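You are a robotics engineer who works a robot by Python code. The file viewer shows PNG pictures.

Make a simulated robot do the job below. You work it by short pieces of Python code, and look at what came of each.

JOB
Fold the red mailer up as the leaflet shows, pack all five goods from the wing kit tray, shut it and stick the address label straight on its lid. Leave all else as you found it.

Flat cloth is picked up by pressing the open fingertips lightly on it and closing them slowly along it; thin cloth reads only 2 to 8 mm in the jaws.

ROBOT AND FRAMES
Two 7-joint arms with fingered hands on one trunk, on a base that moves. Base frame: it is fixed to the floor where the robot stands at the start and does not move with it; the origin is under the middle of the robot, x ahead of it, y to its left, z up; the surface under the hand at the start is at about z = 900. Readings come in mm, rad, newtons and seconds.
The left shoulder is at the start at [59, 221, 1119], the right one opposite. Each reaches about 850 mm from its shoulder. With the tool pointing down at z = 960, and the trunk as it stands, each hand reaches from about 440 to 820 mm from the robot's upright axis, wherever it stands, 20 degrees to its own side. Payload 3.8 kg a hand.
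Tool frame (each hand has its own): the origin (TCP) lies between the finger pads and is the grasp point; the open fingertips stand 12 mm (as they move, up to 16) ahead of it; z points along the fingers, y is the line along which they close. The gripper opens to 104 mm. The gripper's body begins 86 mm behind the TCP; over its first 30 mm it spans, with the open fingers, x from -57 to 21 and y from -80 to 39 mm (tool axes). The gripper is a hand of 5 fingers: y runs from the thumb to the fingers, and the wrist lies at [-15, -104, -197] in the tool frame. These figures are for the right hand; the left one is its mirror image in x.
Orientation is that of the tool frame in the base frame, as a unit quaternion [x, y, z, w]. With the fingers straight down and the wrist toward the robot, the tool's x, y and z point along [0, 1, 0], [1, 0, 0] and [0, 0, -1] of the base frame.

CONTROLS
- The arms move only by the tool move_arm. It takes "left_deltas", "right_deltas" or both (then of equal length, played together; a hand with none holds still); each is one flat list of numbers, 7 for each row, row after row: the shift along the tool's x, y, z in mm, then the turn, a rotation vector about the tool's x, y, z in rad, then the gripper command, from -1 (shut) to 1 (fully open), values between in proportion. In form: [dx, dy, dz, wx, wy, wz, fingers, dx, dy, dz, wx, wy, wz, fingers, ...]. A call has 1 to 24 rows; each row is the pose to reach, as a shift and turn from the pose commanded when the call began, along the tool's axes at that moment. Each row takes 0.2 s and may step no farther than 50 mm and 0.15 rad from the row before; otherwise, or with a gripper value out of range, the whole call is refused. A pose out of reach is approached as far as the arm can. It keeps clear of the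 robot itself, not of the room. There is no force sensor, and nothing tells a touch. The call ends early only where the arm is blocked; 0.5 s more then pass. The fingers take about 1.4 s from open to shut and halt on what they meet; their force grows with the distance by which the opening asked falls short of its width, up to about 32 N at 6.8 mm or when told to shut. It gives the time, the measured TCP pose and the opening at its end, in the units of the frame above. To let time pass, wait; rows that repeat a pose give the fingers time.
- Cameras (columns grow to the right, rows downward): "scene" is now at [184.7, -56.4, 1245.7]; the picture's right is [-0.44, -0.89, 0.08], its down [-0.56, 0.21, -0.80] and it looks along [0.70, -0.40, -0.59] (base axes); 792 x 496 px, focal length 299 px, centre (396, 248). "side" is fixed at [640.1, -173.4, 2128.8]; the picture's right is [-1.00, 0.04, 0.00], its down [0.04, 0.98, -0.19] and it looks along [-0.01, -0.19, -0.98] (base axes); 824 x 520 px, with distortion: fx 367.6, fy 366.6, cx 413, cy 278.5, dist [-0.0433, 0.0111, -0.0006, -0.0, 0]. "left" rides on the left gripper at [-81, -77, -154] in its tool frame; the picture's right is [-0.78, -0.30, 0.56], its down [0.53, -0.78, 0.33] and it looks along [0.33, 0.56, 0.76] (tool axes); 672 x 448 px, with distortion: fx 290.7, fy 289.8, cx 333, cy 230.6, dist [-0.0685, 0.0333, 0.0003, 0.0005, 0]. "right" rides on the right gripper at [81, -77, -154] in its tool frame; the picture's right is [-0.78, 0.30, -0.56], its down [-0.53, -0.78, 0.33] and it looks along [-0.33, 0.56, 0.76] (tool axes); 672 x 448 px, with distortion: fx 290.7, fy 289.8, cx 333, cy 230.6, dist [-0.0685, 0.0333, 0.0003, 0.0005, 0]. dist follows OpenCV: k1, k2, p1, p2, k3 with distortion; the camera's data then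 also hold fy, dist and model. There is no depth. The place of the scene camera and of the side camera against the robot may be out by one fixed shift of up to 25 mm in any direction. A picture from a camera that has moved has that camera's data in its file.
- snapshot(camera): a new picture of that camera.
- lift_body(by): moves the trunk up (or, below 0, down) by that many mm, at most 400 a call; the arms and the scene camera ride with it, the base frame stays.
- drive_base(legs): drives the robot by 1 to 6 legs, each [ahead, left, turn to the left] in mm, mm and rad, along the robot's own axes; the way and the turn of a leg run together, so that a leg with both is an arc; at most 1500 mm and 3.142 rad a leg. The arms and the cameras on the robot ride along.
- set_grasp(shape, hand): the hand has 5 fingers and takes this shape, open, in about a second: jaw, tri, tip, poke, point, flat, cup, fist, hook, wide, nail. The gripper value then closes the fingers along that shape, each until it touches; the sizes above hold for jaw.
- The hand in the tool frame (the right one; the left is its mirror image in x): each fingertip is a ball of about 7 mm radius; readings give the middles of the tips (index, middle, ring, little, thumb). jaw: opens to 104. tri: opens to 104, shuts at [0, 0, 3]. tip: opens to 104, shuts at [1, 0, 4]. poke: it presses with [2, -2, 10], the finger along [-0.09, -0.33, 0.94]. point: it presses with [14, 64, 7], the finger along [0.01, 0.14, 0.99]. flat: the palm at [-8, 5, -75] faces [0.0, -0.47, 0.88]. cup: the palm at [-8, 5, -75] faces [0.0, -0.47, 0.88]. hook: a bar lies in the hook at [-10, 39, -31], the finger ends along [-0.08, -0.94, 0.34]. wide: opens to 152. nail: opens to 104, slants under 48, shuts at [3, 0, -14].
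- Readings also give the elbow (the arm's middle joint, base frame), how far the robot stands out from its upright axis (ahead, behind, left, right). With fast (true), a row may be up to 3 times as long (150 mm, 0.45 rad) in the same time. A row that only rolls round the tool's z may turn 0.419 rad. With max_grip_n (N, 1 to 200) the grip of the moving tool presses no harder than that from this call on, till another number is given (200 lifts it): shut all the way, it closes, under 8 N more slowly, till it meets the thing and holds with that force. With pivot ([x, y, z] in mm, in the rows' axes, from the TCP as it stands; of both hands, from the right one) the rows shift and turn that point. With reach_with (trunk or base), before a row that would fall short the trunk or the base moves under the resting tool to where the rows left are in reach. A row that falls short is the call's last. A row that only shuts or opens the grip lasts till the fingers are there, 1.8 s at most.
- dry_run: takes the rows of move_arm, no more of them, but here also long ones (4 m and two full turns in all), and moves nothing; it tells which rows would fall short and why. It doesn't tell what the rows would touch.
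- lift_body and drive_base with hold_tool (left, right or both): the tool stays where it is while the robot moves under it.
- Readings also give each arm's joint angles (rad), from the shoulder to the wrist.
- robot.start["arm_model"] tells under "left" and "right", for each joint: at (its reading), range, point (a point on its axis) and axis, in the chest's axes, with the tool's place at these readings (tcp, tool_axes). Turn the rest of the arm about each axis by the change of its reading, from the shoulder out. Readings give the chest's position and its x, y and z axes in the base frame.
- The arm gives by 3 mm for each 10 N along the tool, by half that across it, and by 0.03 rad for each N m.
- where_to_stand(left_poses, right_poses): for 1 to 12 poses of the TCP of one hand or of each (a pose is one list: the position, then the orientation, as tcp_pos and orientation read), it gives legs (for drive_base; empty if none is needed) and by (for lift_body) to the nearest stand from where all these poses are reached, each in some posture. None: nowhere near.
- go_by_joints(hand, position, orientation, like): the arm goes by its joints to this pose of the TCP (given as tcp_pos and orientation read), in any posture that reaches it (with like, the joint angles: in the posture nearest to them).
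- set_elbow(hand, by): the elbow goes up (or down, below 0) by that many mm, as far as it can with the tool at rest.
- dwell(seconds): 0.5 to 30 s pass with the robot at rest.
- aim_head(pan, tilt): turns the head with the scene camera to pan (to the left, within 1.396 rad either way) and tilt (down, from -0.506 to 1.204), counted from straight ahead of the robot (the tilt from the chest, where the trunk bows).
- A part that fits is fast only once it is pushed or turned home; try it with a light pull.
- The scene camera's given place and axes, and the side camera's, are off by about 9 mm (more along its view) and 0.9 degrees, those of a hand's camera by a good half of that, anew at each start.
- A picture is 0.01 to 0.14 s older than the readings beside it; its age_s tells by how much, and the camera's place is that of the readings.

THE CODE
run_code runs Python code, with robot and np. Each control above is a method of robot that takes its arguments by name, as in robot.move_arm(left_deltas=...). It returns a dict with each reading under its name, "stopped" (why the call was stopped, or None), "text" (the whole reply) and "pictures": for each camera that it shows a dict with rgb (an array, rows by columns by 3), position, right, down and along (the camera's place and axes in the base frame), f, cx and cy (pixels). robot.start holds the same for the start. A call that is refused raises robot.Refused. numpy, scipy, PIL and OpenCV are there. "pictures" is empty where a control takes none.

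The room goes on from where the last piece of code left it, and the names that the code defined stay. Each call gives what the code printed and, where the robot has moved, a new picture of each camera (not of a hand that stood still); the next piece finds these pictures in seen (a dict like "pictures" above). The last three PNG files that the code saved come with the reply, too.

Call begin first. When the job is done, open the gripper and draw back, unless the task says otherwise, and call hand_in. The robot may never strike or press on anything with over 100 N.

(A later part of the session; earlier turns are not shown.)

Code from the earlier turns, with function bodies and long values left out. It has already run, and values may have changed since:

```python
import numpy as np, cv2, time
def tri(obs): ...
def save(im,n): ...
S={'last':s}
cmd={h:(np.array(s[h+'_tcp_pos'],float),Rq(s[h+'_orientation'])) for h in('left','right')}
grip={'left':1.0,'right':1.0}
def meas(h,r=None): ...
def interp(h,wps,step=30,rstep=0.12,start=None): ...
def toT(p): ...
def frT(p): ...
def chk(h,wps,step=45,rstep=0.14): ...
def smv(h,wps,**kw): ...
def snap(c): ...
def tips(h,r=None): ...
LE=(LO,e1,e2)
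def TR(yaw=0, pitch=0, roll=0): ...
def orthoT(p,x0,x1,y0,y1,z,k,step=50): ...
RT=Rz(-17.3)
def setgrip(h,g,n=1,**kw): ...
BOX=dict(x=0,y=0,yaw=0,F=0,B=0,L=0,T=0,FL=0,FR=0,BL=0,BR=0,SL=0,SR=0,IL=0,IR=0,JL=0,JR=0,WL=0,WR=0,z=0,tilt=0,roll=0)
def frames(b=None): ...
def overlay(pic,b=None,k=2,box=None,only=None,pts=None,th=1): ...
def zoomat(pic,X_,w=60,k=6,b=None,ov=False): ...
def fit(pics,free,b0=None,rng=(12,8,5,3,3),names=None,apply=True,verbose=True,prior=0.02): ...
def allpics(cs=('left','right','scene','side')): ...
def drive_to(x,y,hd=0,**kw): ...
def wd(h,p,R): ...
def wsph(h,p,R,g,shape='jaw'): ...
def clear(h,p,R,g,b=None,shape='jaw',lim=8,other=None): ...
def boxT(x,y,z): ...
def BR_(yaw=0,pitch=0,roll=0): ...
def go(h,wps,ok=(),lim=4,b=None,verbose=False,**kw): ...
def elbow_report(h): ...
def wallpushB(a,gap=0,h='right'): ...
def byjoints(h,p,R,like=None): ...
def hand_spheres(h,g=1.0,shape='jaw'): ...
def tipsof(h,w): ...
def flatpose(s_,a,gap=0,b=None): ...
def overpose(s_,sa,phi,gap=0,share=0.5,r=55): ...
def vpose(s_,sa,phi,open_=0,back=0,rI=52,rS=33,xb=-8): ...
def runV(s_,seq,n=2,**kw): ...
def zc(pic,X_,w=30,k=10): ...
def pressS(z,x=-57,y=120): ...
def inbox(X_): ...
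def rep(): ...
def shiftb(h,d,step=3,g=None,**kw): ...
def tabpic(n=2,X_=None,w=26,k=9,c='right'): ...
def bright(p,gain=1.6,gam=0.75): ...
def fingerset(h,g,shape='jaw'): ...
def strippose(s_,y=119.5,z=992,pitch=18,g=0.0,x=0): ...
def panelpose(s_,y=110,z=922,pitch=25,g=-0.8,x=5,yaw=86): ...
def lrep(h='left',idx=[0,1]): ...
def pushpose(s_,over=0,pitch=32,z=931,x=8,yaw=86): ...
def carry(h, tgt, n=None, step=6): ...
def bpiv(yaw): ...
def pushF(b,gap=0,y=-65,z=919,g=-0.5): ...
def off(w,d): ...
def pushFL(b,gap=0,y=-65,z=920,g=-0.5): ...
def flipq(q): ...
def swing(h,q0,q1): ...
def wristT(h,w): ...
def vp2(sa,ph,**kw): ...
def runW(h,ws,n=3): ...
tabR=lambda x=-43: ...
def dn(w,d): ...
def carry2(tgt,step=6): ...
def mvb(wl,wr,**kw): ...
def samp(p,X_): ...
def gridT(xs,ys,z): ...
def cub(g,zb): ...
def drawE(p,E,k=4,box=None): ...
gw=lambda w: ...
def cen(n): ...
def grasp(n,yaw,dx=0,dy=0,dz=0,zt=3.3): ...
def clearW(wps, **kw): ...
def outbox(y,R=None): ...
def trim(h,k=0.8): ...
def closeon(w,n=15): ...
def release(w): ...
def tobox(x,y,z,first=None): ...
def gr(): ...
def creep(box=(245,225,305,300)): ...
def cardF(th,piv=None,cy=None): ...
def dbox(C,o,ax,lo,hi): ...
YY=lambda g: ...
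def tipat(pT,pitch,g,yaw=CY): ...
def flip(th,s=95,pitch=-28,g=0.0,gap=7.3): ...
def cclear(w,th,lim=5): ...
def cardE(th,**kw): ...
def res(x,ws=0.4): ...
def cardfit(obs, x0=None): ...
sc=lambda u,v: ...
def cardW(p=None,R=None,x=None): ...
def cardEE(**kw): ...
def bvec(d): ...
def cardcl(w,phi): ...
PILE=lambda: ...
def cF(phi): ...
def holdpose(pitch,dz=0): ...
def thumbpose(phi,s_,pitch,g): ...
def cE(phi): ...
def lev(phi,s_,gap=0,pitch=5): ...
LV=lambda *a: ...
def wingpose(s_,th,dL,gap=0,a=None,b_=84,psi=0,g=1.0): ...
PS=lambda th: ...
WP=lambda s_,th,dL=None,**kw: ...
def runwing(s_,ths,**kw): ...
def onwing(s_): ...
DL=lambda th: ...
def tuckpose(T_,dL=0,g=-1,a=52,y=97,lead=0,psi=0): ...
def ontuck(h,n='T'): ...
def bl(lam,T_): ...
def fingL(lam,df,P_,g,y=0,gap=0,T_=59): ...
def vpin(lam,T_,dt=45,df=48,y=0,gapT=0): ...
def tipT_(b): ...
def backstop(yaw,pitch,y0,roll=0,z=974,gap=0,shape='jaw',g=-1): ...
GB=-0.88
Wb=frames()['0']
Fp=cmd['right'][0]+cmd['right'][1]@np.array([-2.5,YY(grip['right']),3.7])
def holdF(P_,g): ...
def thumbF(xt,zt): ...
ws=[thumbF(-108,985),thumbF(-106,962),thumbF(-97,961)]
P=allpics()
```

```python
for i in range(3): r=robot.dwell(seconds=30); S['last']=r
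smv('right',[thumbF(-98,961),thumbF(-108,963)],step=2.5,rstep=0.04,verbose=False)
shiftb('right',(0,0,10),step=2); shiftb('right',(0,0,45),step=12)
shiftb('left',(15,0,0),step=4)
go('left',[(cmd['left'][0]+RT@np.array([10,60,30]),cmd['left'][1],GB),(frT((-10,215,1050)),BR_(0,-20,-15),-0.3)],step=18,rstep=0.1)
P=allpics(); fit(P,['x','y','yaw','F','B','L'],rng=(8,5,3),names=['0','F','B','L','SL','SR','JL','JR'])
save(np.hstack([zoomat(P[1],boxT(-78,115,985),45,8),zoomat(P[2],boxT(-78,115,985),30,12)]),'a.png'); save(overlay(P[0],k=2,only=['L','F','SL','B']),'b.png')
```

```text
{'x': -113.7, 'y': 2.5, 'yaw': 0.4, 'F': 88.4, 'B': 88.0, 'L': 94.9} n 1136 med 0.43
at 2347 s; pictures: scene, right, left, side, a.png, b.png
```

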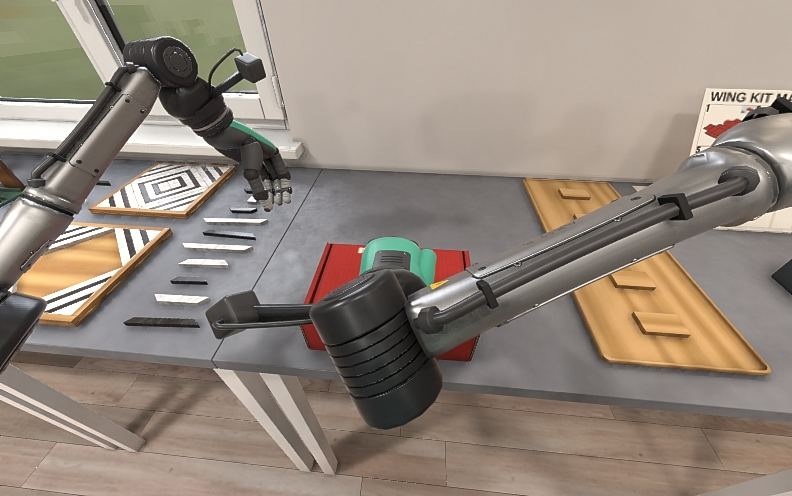

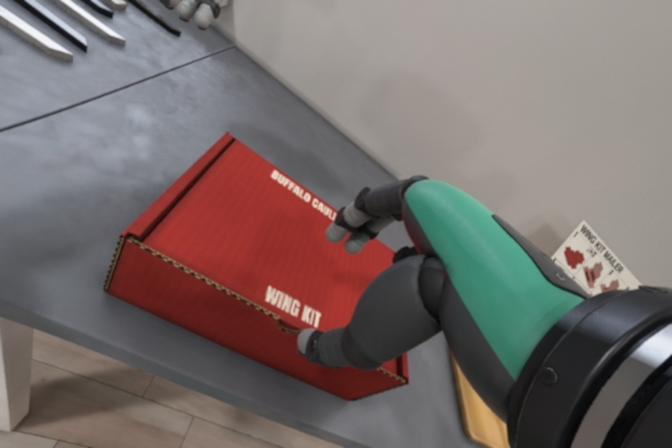

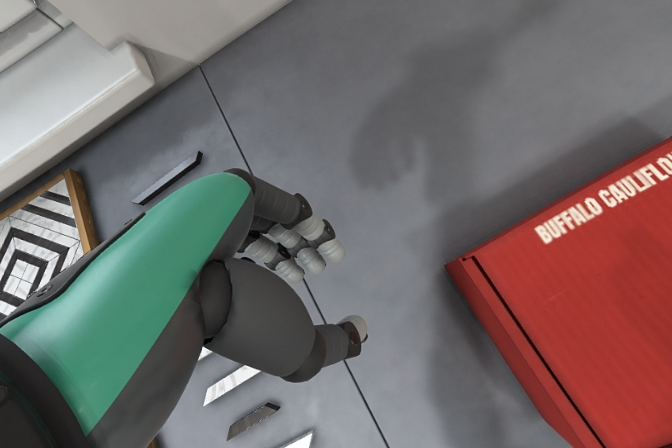

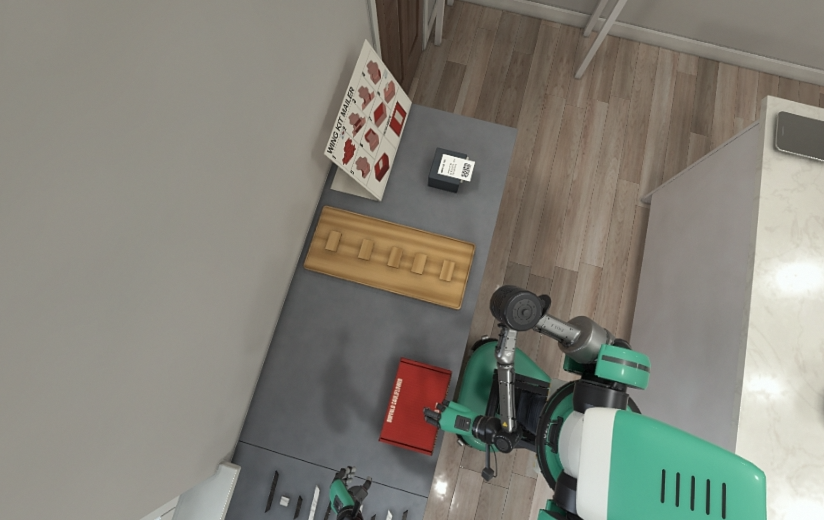

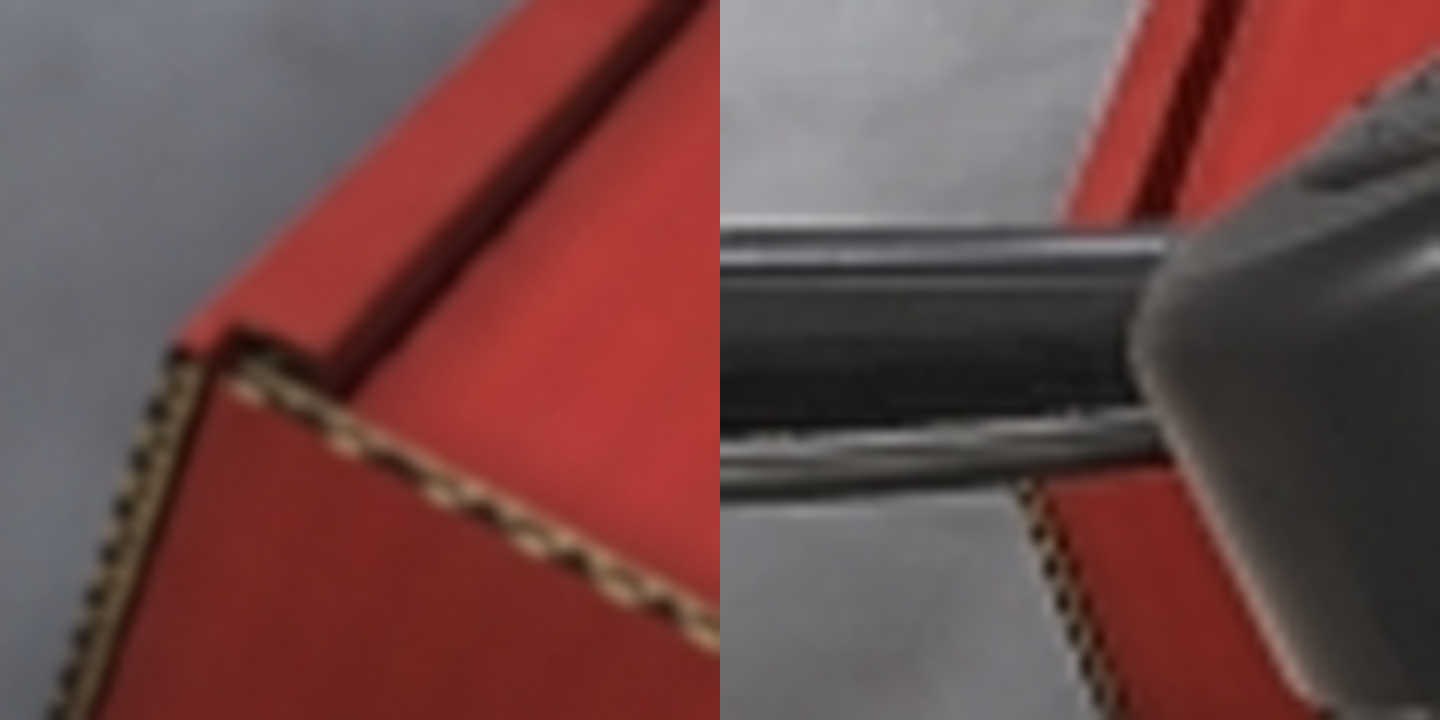

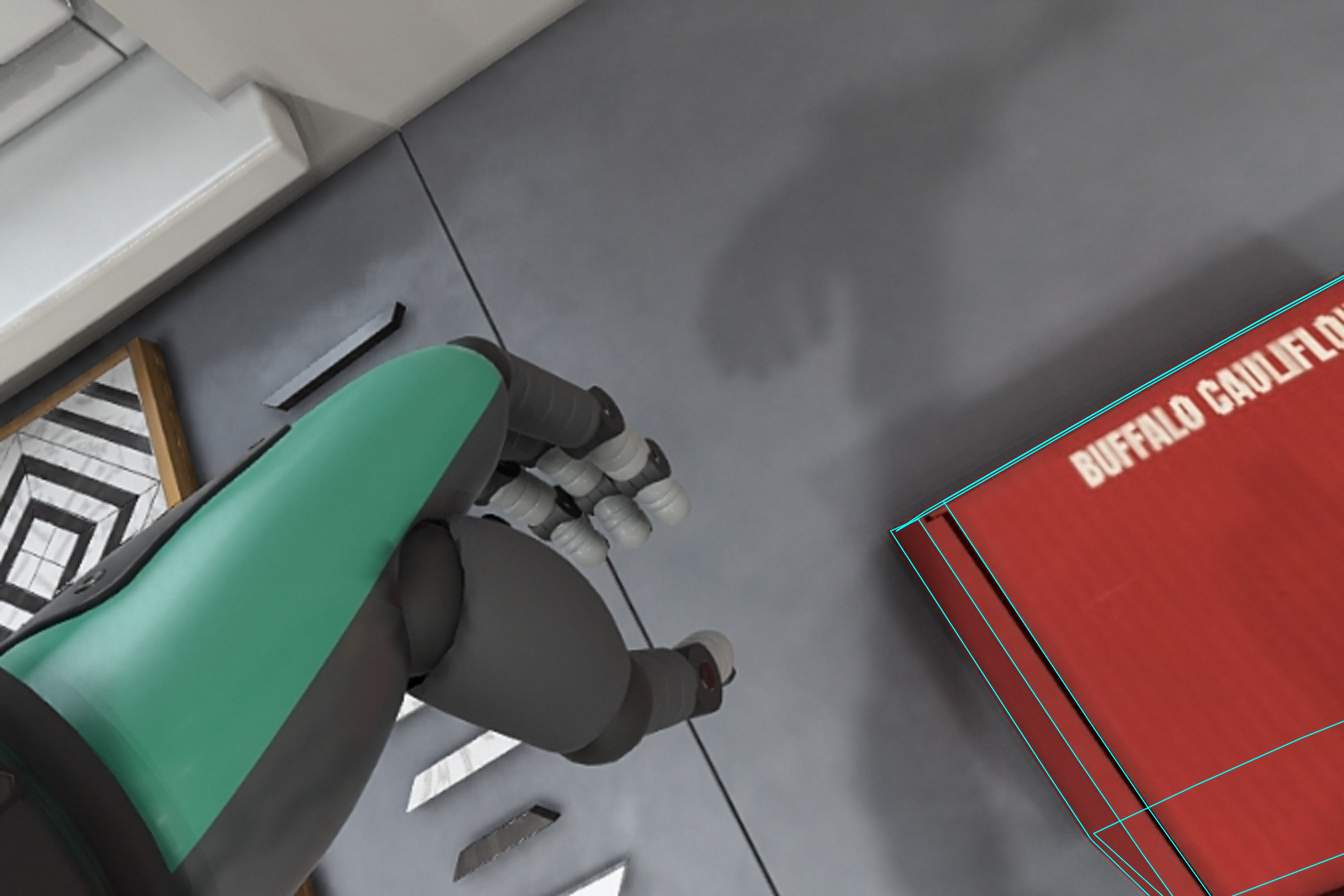

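```python
go('right',[(frT((-170,-100,1080)),BR_(0,8),0.1),(frT((-160,-260,1120)),BR_(0,5),0.1),(frT((-170,-400,1140)),BR_(0,5),0.1)],step=25,rstep=0.1)
go('left',[(frT((-90,280,1110)),BR_(0,-5,-5),0),(frT((-190,380,1130)),TR(0,5),0)],step=25,rstep=0.1)
r=robot.aim_head(pan=0.1,tilt=0.75); S['last']=r
ps=snap('scene'); psd=snap('side'); PBOX=(ps,psd)
fit([ps,psd],['x','y','yaw','F','B','L'],rng=(5,3),names=['0','F','B','L','SL','SR','JL','JR'])
save(zoomat(ps,boxT(0,0,970),110,5),'a.png'); save(orthoT(ps,-220,-10,-140,140,984,4),'b.png')
drive_to(-570,-640,0)
r=robot.aim_head(pan=-0.3,tilt=0.55); S['last']=r
ps=snap('scene'); save(cv2.resize(ps['rgb'],None,fx=2,fy=2,interpolation=cv2.INTER_CUBIC),'c.png')
```

```text
{'x': -114.0, 'y': 2.3, 'yaw': 0.3, 'F': 88.8, 'B': 89.8, 'L': 91.5} n 856 med 0.26
base [-562.  -646.8    1.1] None
at 2361 s; pictures: scene, right, left, side, a.png, b.png, c.png
```

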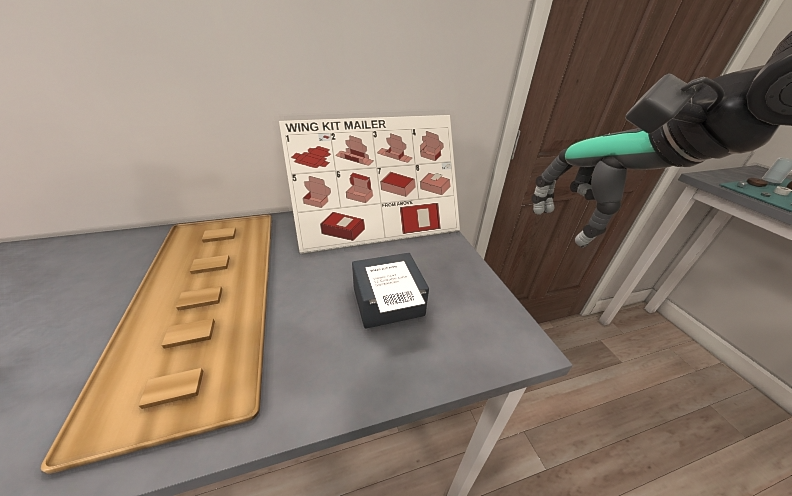

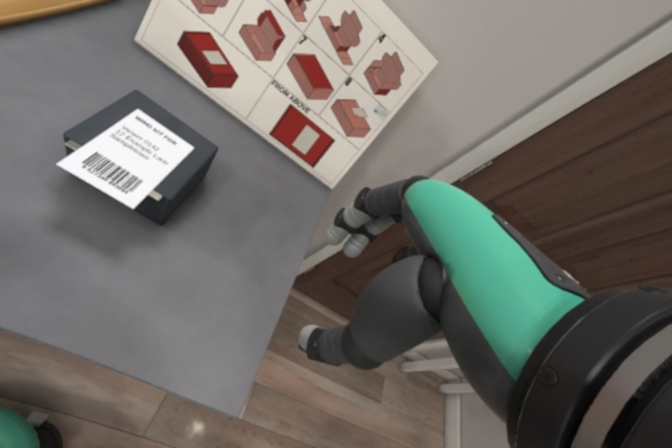

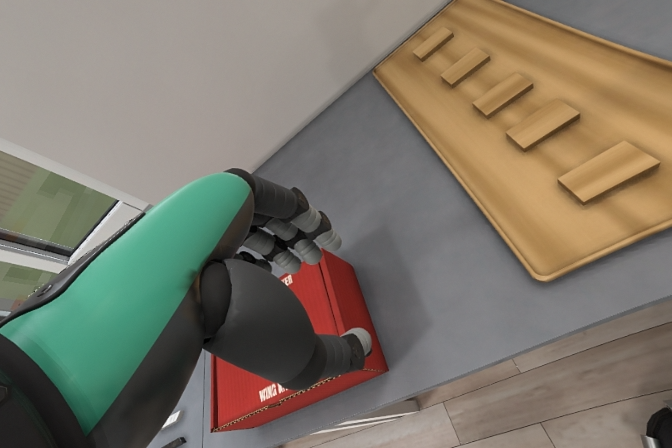

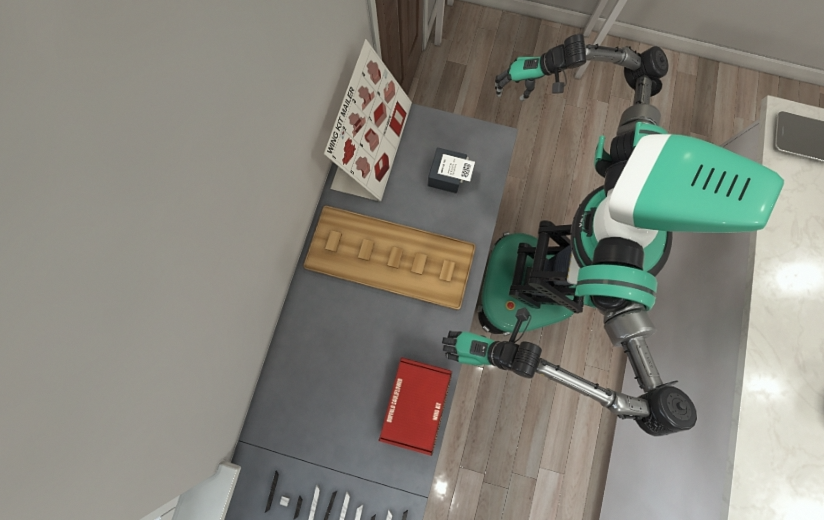

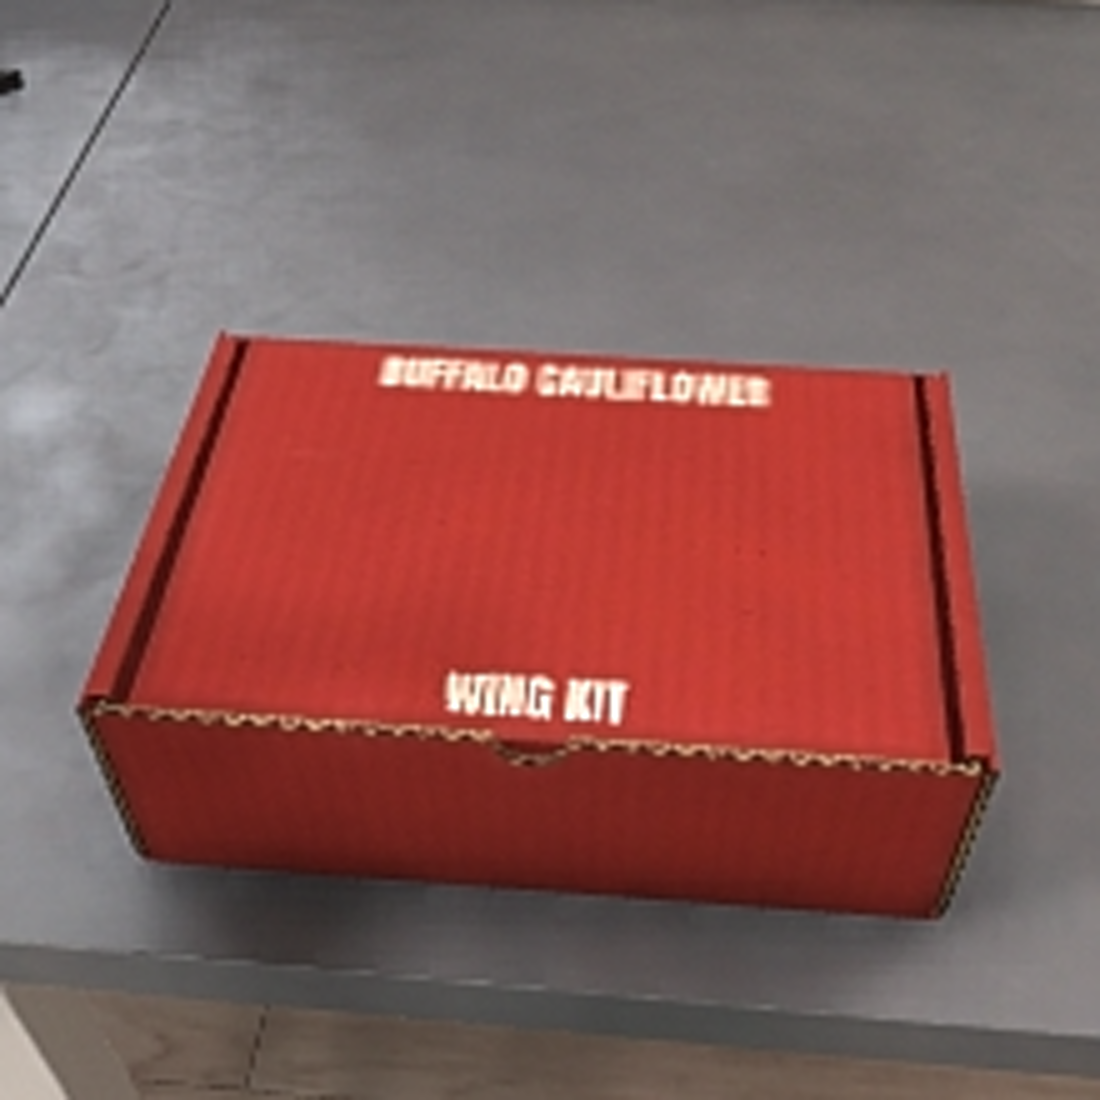

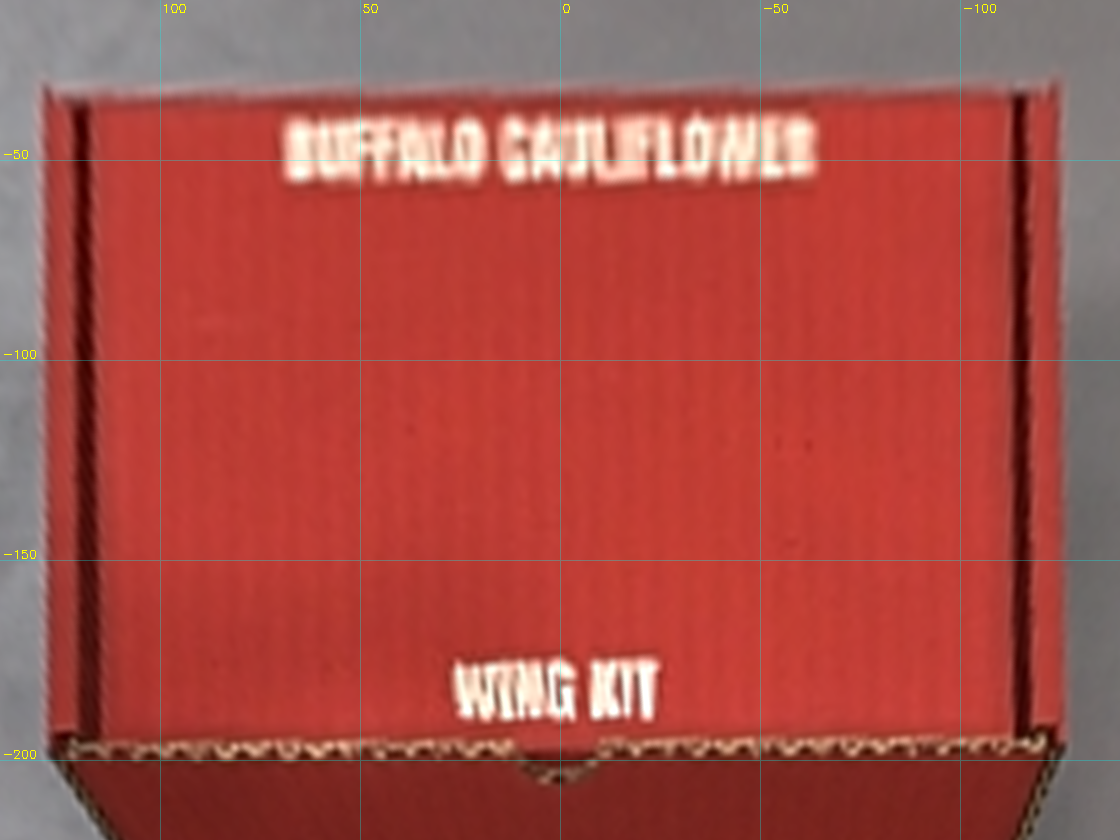

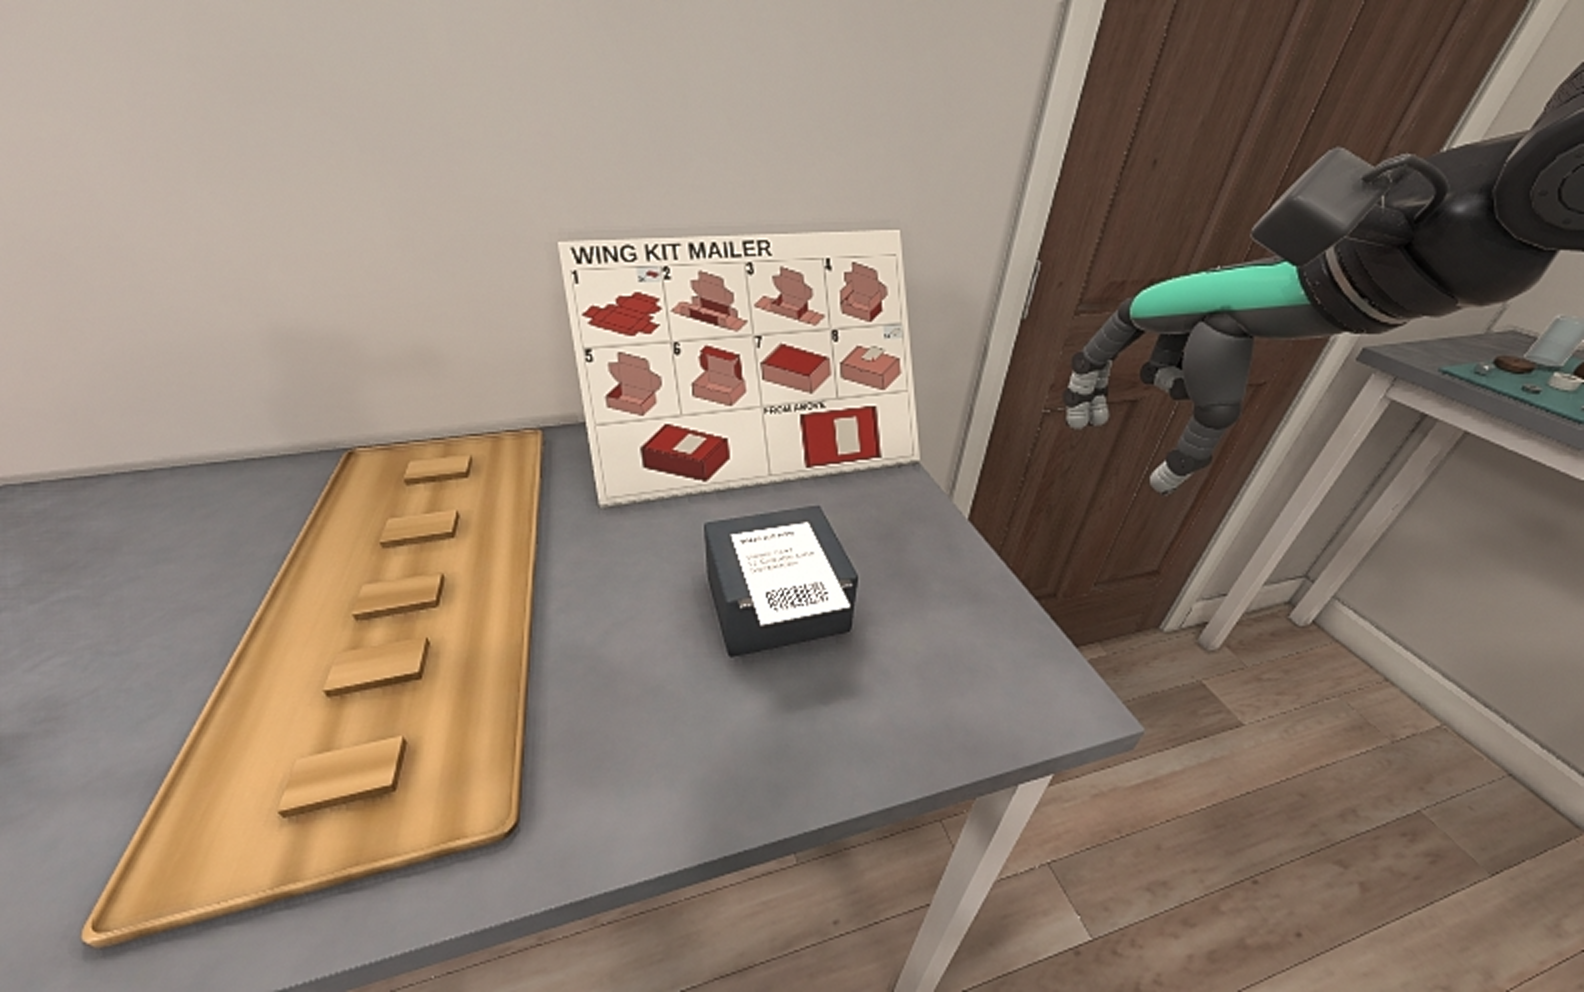

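```python
pr0=snap('right'); ps0=ps
go('right',[(frT((-130,-990,1090)),TR(0,25),0.1),(frT((-60,-950,1070)),TR(0,30),0.1)],step=25,rstep=0.1,verbose=True)
pr1=snap('right')
save(cv2.resize(pr1['rgb'],None,fx=2,fy=2,interpolation=cv2.INTER_CUBIC),'a.png')
save(np.hstack([cv2.resize(pr0['rgb'][70:240,40:240],None,fx=4,fy=4,interpolation=cv2.INTER_CUBIC),cv2.resize(ps0['rgb'][246:331,340:440],None,fx=8,fy=8,interpolation=cv2.INTER_CUBIC)]),'b.png')
```

```text
right at [ -59.  -946.8 1071.4] err [1.  3.2 1.4] rot [-0.1  0.1  0.2] w 57.9
at 2363 s; pictures: scene, right, side, a.png, b.png
```

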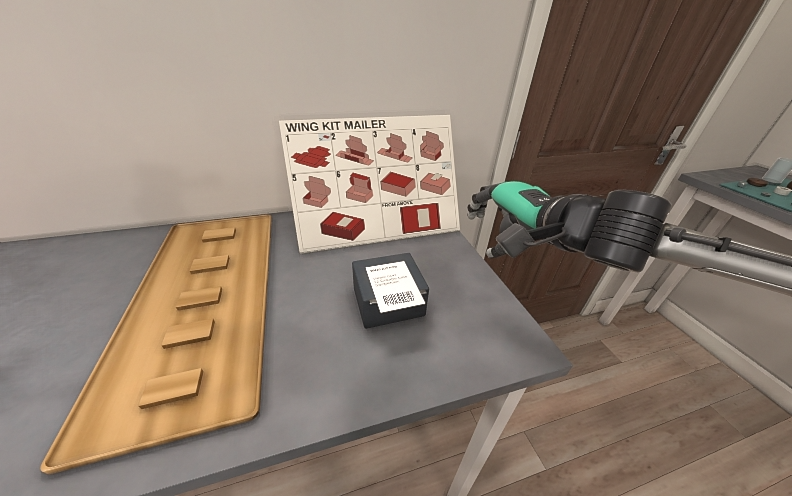

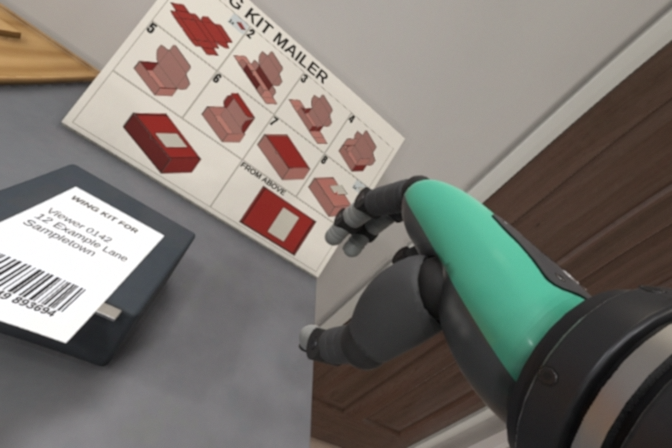

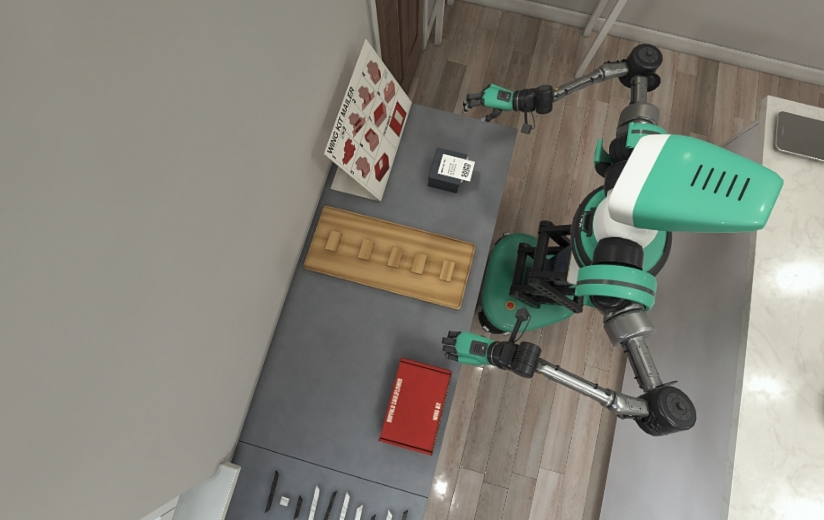

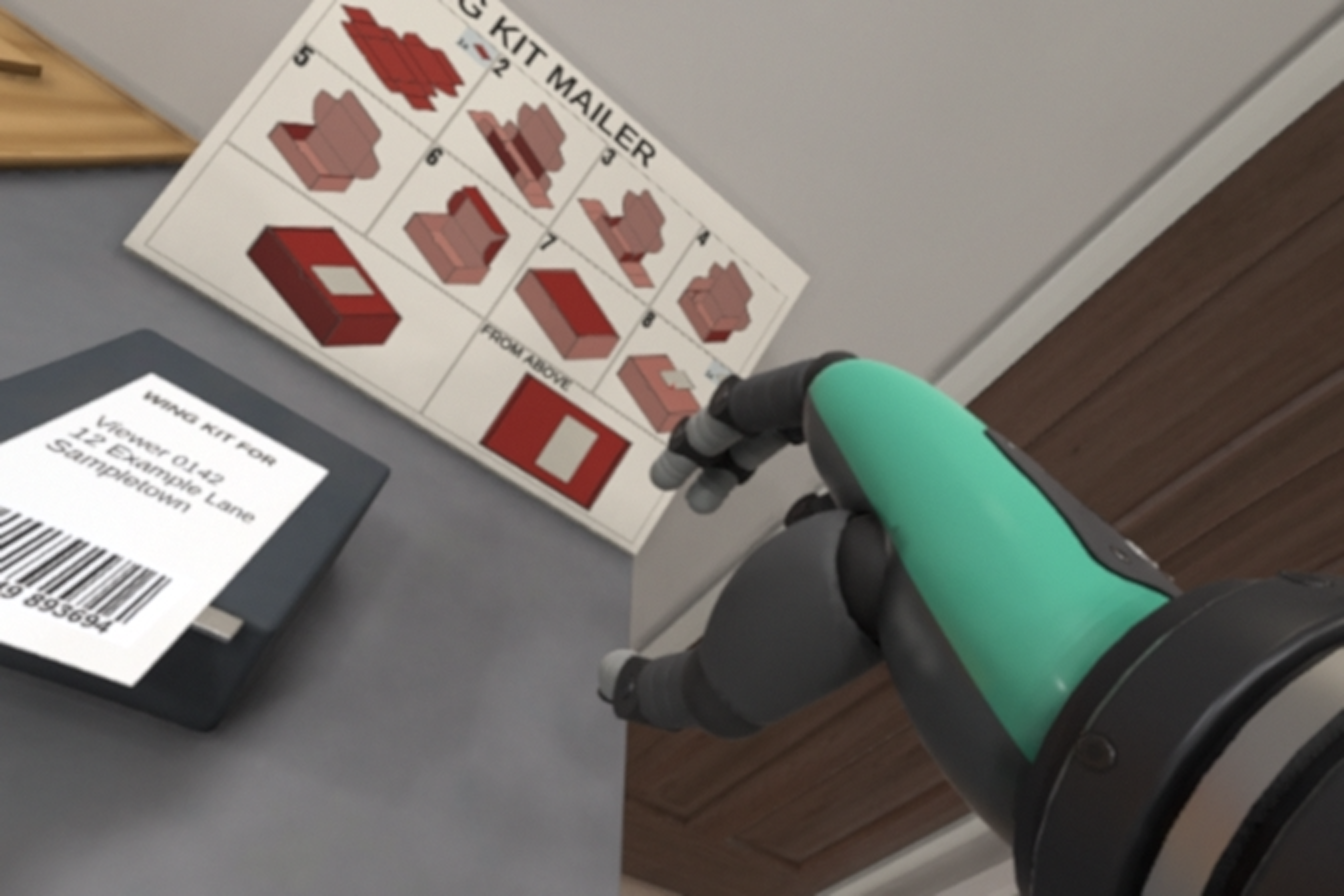

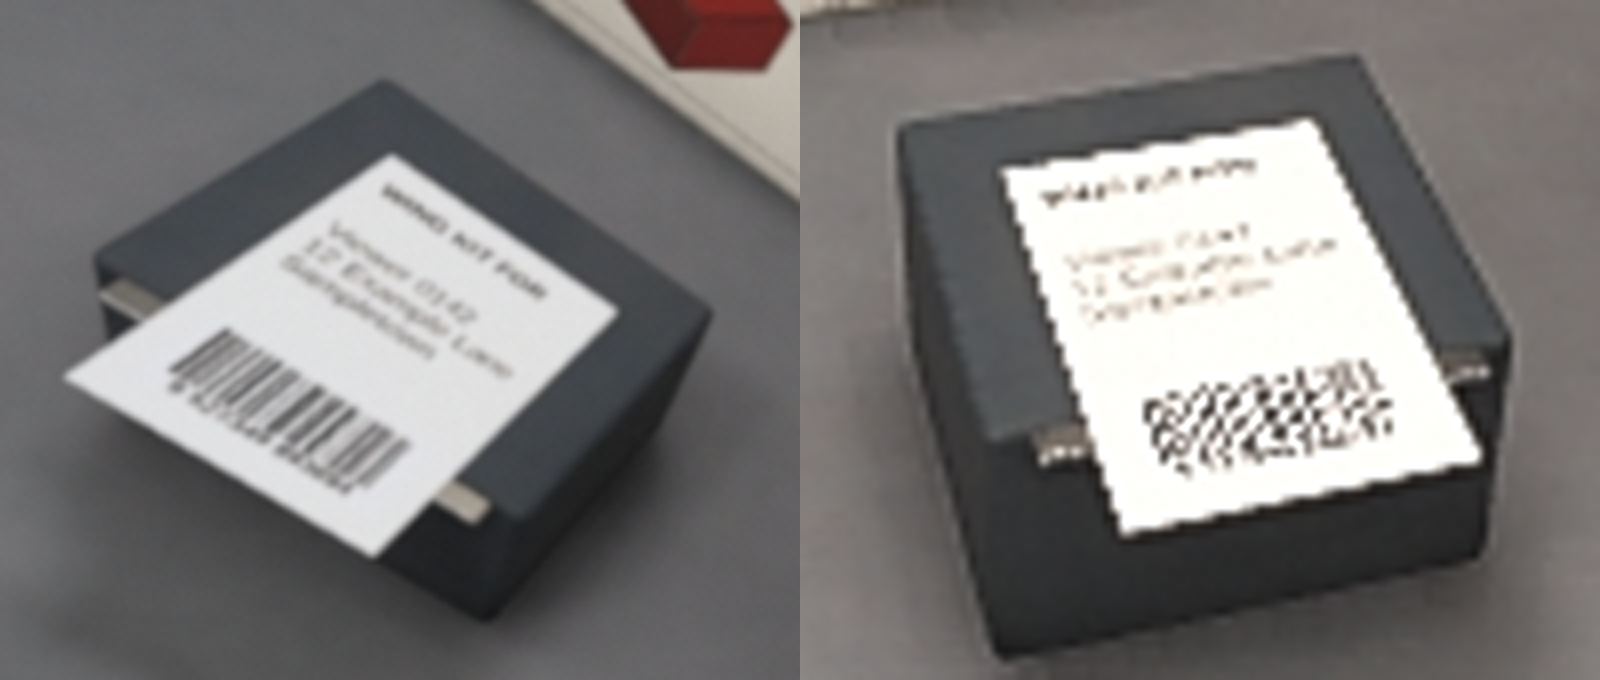

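```python
a_=lambda u,v:(pr0,40+u/4-0.5,70+v/4-0.5); b_=lambda u,v:(ps0,340+(u-800)/8-0.5,246+v/8-0.5); c_=lambda u,v:(pr1,u/2-0.5,v/2-0.5)
OB={'lab BL':[a_(390,154),b_(1003,168),c_(151,373)],'lab BR':[a_(619,312),b_(1312,120),c_(328,472)],'lab FR':[a_(374,558),b_(1483,458),c_(133,686)],'lab FL':[a_(65,376),b_(1123,535)],
'top BL':[a_(382,78),b_(897,125),c_(146,328)],'top BR':[a_(713,311),b_(1358,55),c_(390,468)],'top FR':[a_(517,516),b_(1510,335),c_(268,640)],'top FL':[a_(95,257),b_(992,440)],'bot FR':[a_(487,623),b_(1482,556),c_(210,731)],'bar FR':[a_(478,520),b_(1490,372),c_(230,637)],'bar FL':[a_(101,294),b_(1038,456)]}
LB={}
for k,o in OB.items():
    X_,e=tri(o); LB[k]=toT(X_); print(k,LB[k].round(1),e)
for a,b in (('BL','BR'),('FL','FR'),('FL','BL'),('FR','BR')):
    d=LB['lab '+b]-LB['lab '+a]; print(a,b,np.linalg.norm(d).round(1),np.degrees(np.arctan2(d[1],d[0])).round(1))
```

```text
lab BL [  12.6 -758.1  976.9] [0.2, 0.5, 0.4]
lab BR [  12.5 -834.6  976.4] [0.4, 0.3, 0.7]
lab FR [-101.8 -834.7  976.2] [0.2, 0.4, 0.4]
lab FL [-100.7 -757.8  974.5] [0.6, 0.6]
top BL [  38.9 -737.4  973.9] [0.3, 0.2, 0.2]
top BR [  37.2 -854.8  975. ] [0.5, 0.4, 0.8]
top FR [ -70.  -854.4  975.3] [1.4, 1.0, 2.4]
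top FL [ -67.8 -738.2  973.3] [0.3, 0.3]
bot FR [ -67.6 -854.9  901.9] [0.2, 0.6, 0.4]
bar FR [ -76.  -846.2  973.8] [0.7, 0.8, 0.8]
bar FL [ -76.1 -746.4  974.3] [0.1, 0.1]
BL BR 76.5 -90.1
FL FR 76.9 -90.8
FL BL 113.4 -0.1
FR BR 114.3 0.1
at 2363 s; pictures: none, as the robot has not moved
```

```python
src=np.float32([(528,373),(632,444),(590,509),(480,442)])/2-0.5; k=4; dst=np.float32([(0,0),(254,0),(254,166),(0,166)])*k+60
Hm=cv2.getPerspectiveTransform(src,dst); im=cv2.warpPerspective(pr1['rgb'],Hm,(254*k+120,166*k+120),flags=cv2.INTER_CUBIC)
g_=im[...,1].astype(float); 
rowm=g_[60+50*k:60+116*k].mean(0); colm=g_[:,60+130*k:60+160*k].mean(1)
def cross(v,th): i=np.where(np.diff(np.sign(v-th)))[0]; return ((i-60)/k).round(1)
print(cross(rowm,(rowm.min()+np.median(rowm[60+130*k:60+160*k]))/2),cross(colm,(colm.min()+np.median(colm[60+60*k:60+100*k]))/2))
save(im,'a.png')
LX0,LX1,LY,LZ=-101.3,12.5,-796.3,975.8
def labgrasp(P_,g,dx=12.5,dz=0): 
    R=TR(0,P_); return (frT((LX0+dx,LY,LZ+dz))-R@np.array([-1.2,0,3.5]),R,g)
def dispclear(w,shape='tri'):
    C,r,nm=wsph('right',*w,shape); C=toT(C); out={}
    for k,d in dict(body=dbox(C,np.zeros(3),np.eye(3),[-68,-855,900],[39,-737,975]),bar=dbox(C,np.zeros(3),np.eye(3),[-76.3,-847,972],[-68,-746,975]),label=dbox(C,np.zeros(3),np.eye(3),[LX0,-835,975.5],[LX1,-758,976]),table=dbox(C,np.zeros(3),np.eye(3),[-226,-1100,860],[400,0,900])).items():
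        d=d-r; i=np.argmin(d); out[k]=(str(nm[i]),round(float(d[i]),1))
    return out
for P_ in (55,60,65,70):
    for g in (-0.6,-1): w=labgrasp(P_,g); print(P_,g,wristT('right',w),round(wd('right',*w[:2])),dispclear(w))
print({k:v for k,v in fingerset('right',-1,'tri').items()})
```

```text
[ -0.8 106.5 184.8 253. ] [ -0.2  25.  145.2 170.5]
55 -0.6 [-313. -810. 1006.] 292 {'body': ('middle2', 11.1), 'bar': ('middle2', 8.0), 'label': ('thumb3', 6.6), 'table': ('thumb2', 51.9)}
55 -1 [-313. -810. 1006.] 292 {'body': ('index2', 10.1), 'bar': ('index2', 3.6), 'label': ('thumb3', 0.0), 'table': ('thumb2', 58.2)}
60 -0.6 [-314. -810.  986.] 305 {'body': ('middle2', 12.5), 'bar': ('middle2', 9.1), 'label': ('thumb3', 7.5), 'table': ('thumb2', 49.3)}
60 -1 [-314. -810.  986.] 305 {'body': ('index2', 10.9), 'bar': ('index2', 4.4), 'label': ('thumb3', 0.5), 'table': ('thumb2', 56.0)}
65 -0.6 [-314. -810.  966.] 319 {'body': ('index2', 13.9), 'bar': ('index2', 10.1), 'label': ('thumb3', 8.3), 'table': ('thumb2', 46.9)}
65 -1 [-314. -810.  966.] 319 {'body': ('index2', 11.7), 'bar': ('index2', 5.2), 'label': ('thumb3', 1.0), 'table': ('thumb2', 53.9)}
70 -0.6 [-313. -810.  947.] 335 {'body': ('index2', 15.3), 'bar': ('index2', 11.1), 'label': ('thumb3', 8.9), 'table': ('flange', 43.2)}
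70 -1 [-313. -810.  947.] 335 {'body': ('index2', 12.6), 'bar': ('index2', 6.0), 'label': ('thumb3', 1.4), 'table': ('flange', 43.2)}
{'index0': ([8.0, 30.0, -24.0], 8.5), 'index1': ([6.0, 21.0, -1.0], 7.5), 'index2': ([6.0, 9.5, 4.0], 7.0), 'thumb0': ([2.0, -30.0, -75.0], 16.0), 'thumb1': ([1.0, -35.0, -49.0], 10.5), 'thumb2': ([0.0, -22.0, -12.0], 8.5), 'thumb3': ([0.0, -10.5, 3.0], 8.0), 'middle0': ([-10.0, 37.0, -33.0], 8.5), 'middle1': ([-11.0, 22.0, -5.0], 7.5), 'middle2': ([-11.0, 9.5, 4.0], 7.0), 'ring0': ([-26.0, 26.0, -40.0], 8.5), 'ring1': ([-25.0, 0.0, -40.0], 7.5), 'ring2': ([-25.0, -8.0, -55.0], 7.0), 'little0': ([-40.0, 14.0, -50.0], 8.0), 'little1': ([-36.0, -8.0, -61.0], 7.0), 'palm': ([-32.4, -42.0, -120.0], 17.0), 'flange': ([-15.0, -80.0, -168.0], 32.0), 'wrist': ([7.0, -104.0, -197.0], 36.0), 'stalk': ([65.0, -82.0, -164.0], 9.0), 'cam': ([87.0, -87.0, -168.0], 27.0)}
at 2363 s; pictures: a.png
```

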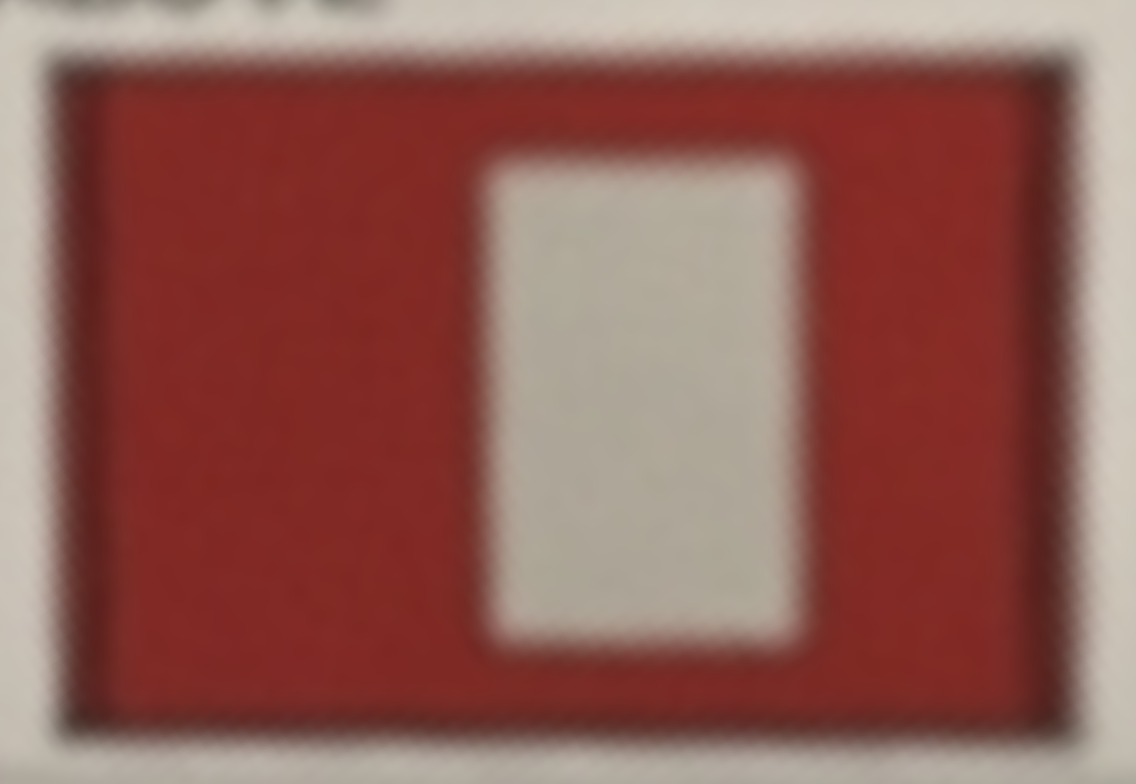

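```python
PG=78
w=labgrasp(PG,-0.55); print(dispclear(w),dispclear(labgrasp(PG,-0.55,dx=-25)))
wps=[(frT((-130,-880,1060)),TR(0,45),-0.3),(frT((-150,-800,1010)),TR(0,68),-0.55),labgrasp(PG,-0.55,dx=-25)]
print([round(wd('right',*w[:2])) for w in wps],[min(v[1] for v in dispclear(q).values()) for q in interp('right',wps,step=25)])
print(chk('right',wps+[w])[1][:200])
smv('right',wps,step=18,rstep=0.09,verbose=True); print(trim('right')); elbow_report('right')
pr2=snap('right')
LE=lambda x0,x1,y,z:[((x0,y-38.3,z),(x0,y+38.3,z)),((x1,y-38.3,z),(x1,y+38.3,z)),((x0,y-38.3,z),(x1,y-38.3,z)),((x0,y+38.3,z),(x1,y+38.3,z))]
save(drawE(pr2,LE(LX0,LX1,LY,LZ),k=4,box=(180,130,480,380)),'a.png'); print(toT(tips('right'))[[0,1,4]].round(1))
```

```text
{'body': ('thumb3', 17.4), 'bar': ('index2', 13.8), 'label': ('thumb3', 11.0), 'table': ('flange', 21.3)} {'body': ('middle2', 50.2), 'bar': ('middle2', 42.4), 'label': ('middle2', 20.4), 'table': ('thumb1', 36.4)}
[197, 267, 341] [103.2, 95.9, 87.4, 81.8, 65.3, 54.2, 49.3, 47.3, 33.5, 20.4]
right hand would fall short: row 1, 2, 3, 4 (row 1: joint 4 at its end (1 is at the shoulder); short by 63.0 mm and 0.175 rad; another posture of the arm reaches the last pose; with reach_with the rob
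right hand would fall short: row 1, 2, 3 (row 1: joint 4 at its end (1 is at the shoulder); short by 63.0 mm and 0.175 rad; another posture of the arm reaches the last pose; with reach_with the robot looks for a place from which the rows are in reach)
right fingertips at the last pose, as now bent (base frame): [[401.0, -757.0, 1013.0], [395.0, -775.0, 1013.0], [326.0, -770.0, 983.0], [317.0, -779.0, 983.0], [382.0, -761.0, 941.0]]
Traceback (most recent call last):
  File "code232", line 6, in <module>
    smv('right',wps,step=18,rstep=0.09,verbose=True); print(trim('right')); elbow_report('right')
    ~~~^^^^^^^^^^^^^^^^^^^^^^^^^^^^^^^^^^^^^^^^^^^^^
  File "code8", line 9, in smv
    if not ok: print(t); raise RuntimeError('unreachable')
                         ^^^^^^^^^^^^^^^^^^^^^^^^^^^^^^^^^
RuntimeError: unreachable
at 2363 s; pictures: scene, side
```

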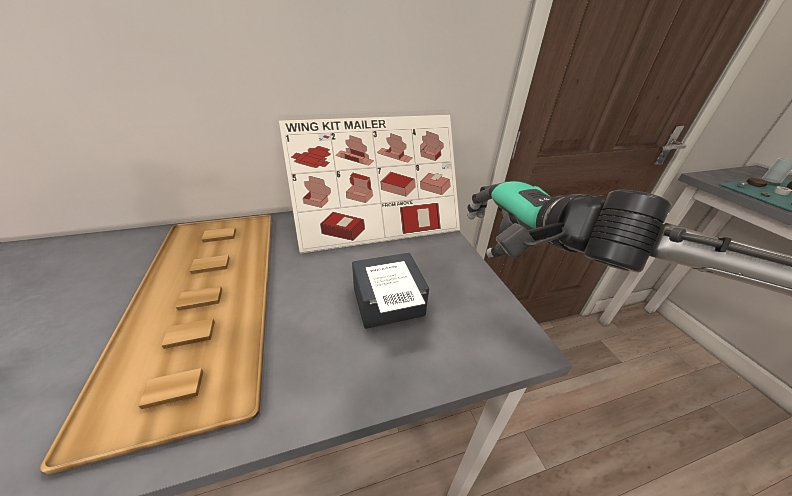

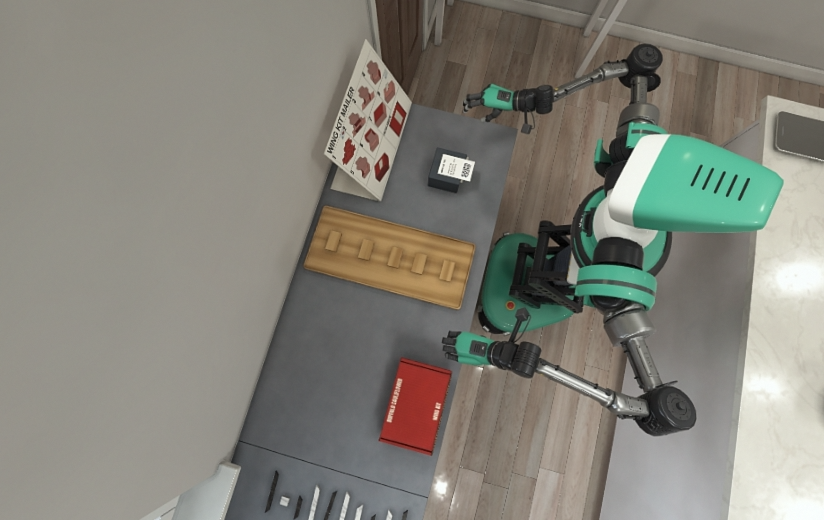

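```python
drive_to(-680,-640,0)
wps=[(frT((-135,-870,1055)),TR(0,45),-0.3),(frT((-145,-800,1010)),TR(0,68),-0.55),labgrasp(PG,-0.55,dx=-25)]
print([round(wd('right',*w[:2])) for w in wps],[min(v[1] for v in dispclear(q).values()) for q in interp('right',wps,step=25)])
print(chk('right',wps+[labgrasp(PG,-0.55)])[1][:200])
smv('right',wps,step=18,rstep=0.09,verbose=True); print(trim('right')); elbow_report('right')
pr2=snap('right')
LE=lambda x0,x1,y,z:[((x0,y-38.3,z),(x0,y+38.3,z)),((x1,y-38.3,z),(x1,y+38.3,z)),((x0,y-38.3,z),(x1,y-38.3,z)),((x0,y+38.3,z),(x1,y+38.3,z))]
save(drawE(pr2,LE(LX0,LX1,LY,LZ),k=4,box=(180,130,480,380)),'a.png'); print(toT(tips('right'))[[0,1,4]].round(1))
```

```text
base [-683.6 -637.3   -0.3] None
[310, 354, 418] [136.8, 119.8, 97.2, 76.5, 62.3, 52.5, 46.5, 42.5, 31.0, 20.4]
every row is in reach
right fingertips at the last pose, as now bent (base frame): [[435.0, -770.0, 1012.0], [430.0, -787.0, 1012.0], [361.0, -782.0, 982.0], [351.0, -791.0, 983.0], [417.0, -774.0, 94
right at [-130.2 -794.4  977.7] err [-0.5  0.7  1.2] rot [0.  0.1 0.1] w 23.1
[-0.5  0.7  1.2]
right elbow [ -441. -1052.  1120.] wrist [-346. -811.  916.] [1.356, 0.803, -2.114, 1.871, -1.021, -1.618, 2.244]
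[[-121.7 -787.4  994.1]
 [-121.7 -805.3  993.7]
 [-130.7 -795.8  956.8]]
at 2368 s; pictures: scene, right, left, side, a.png
```

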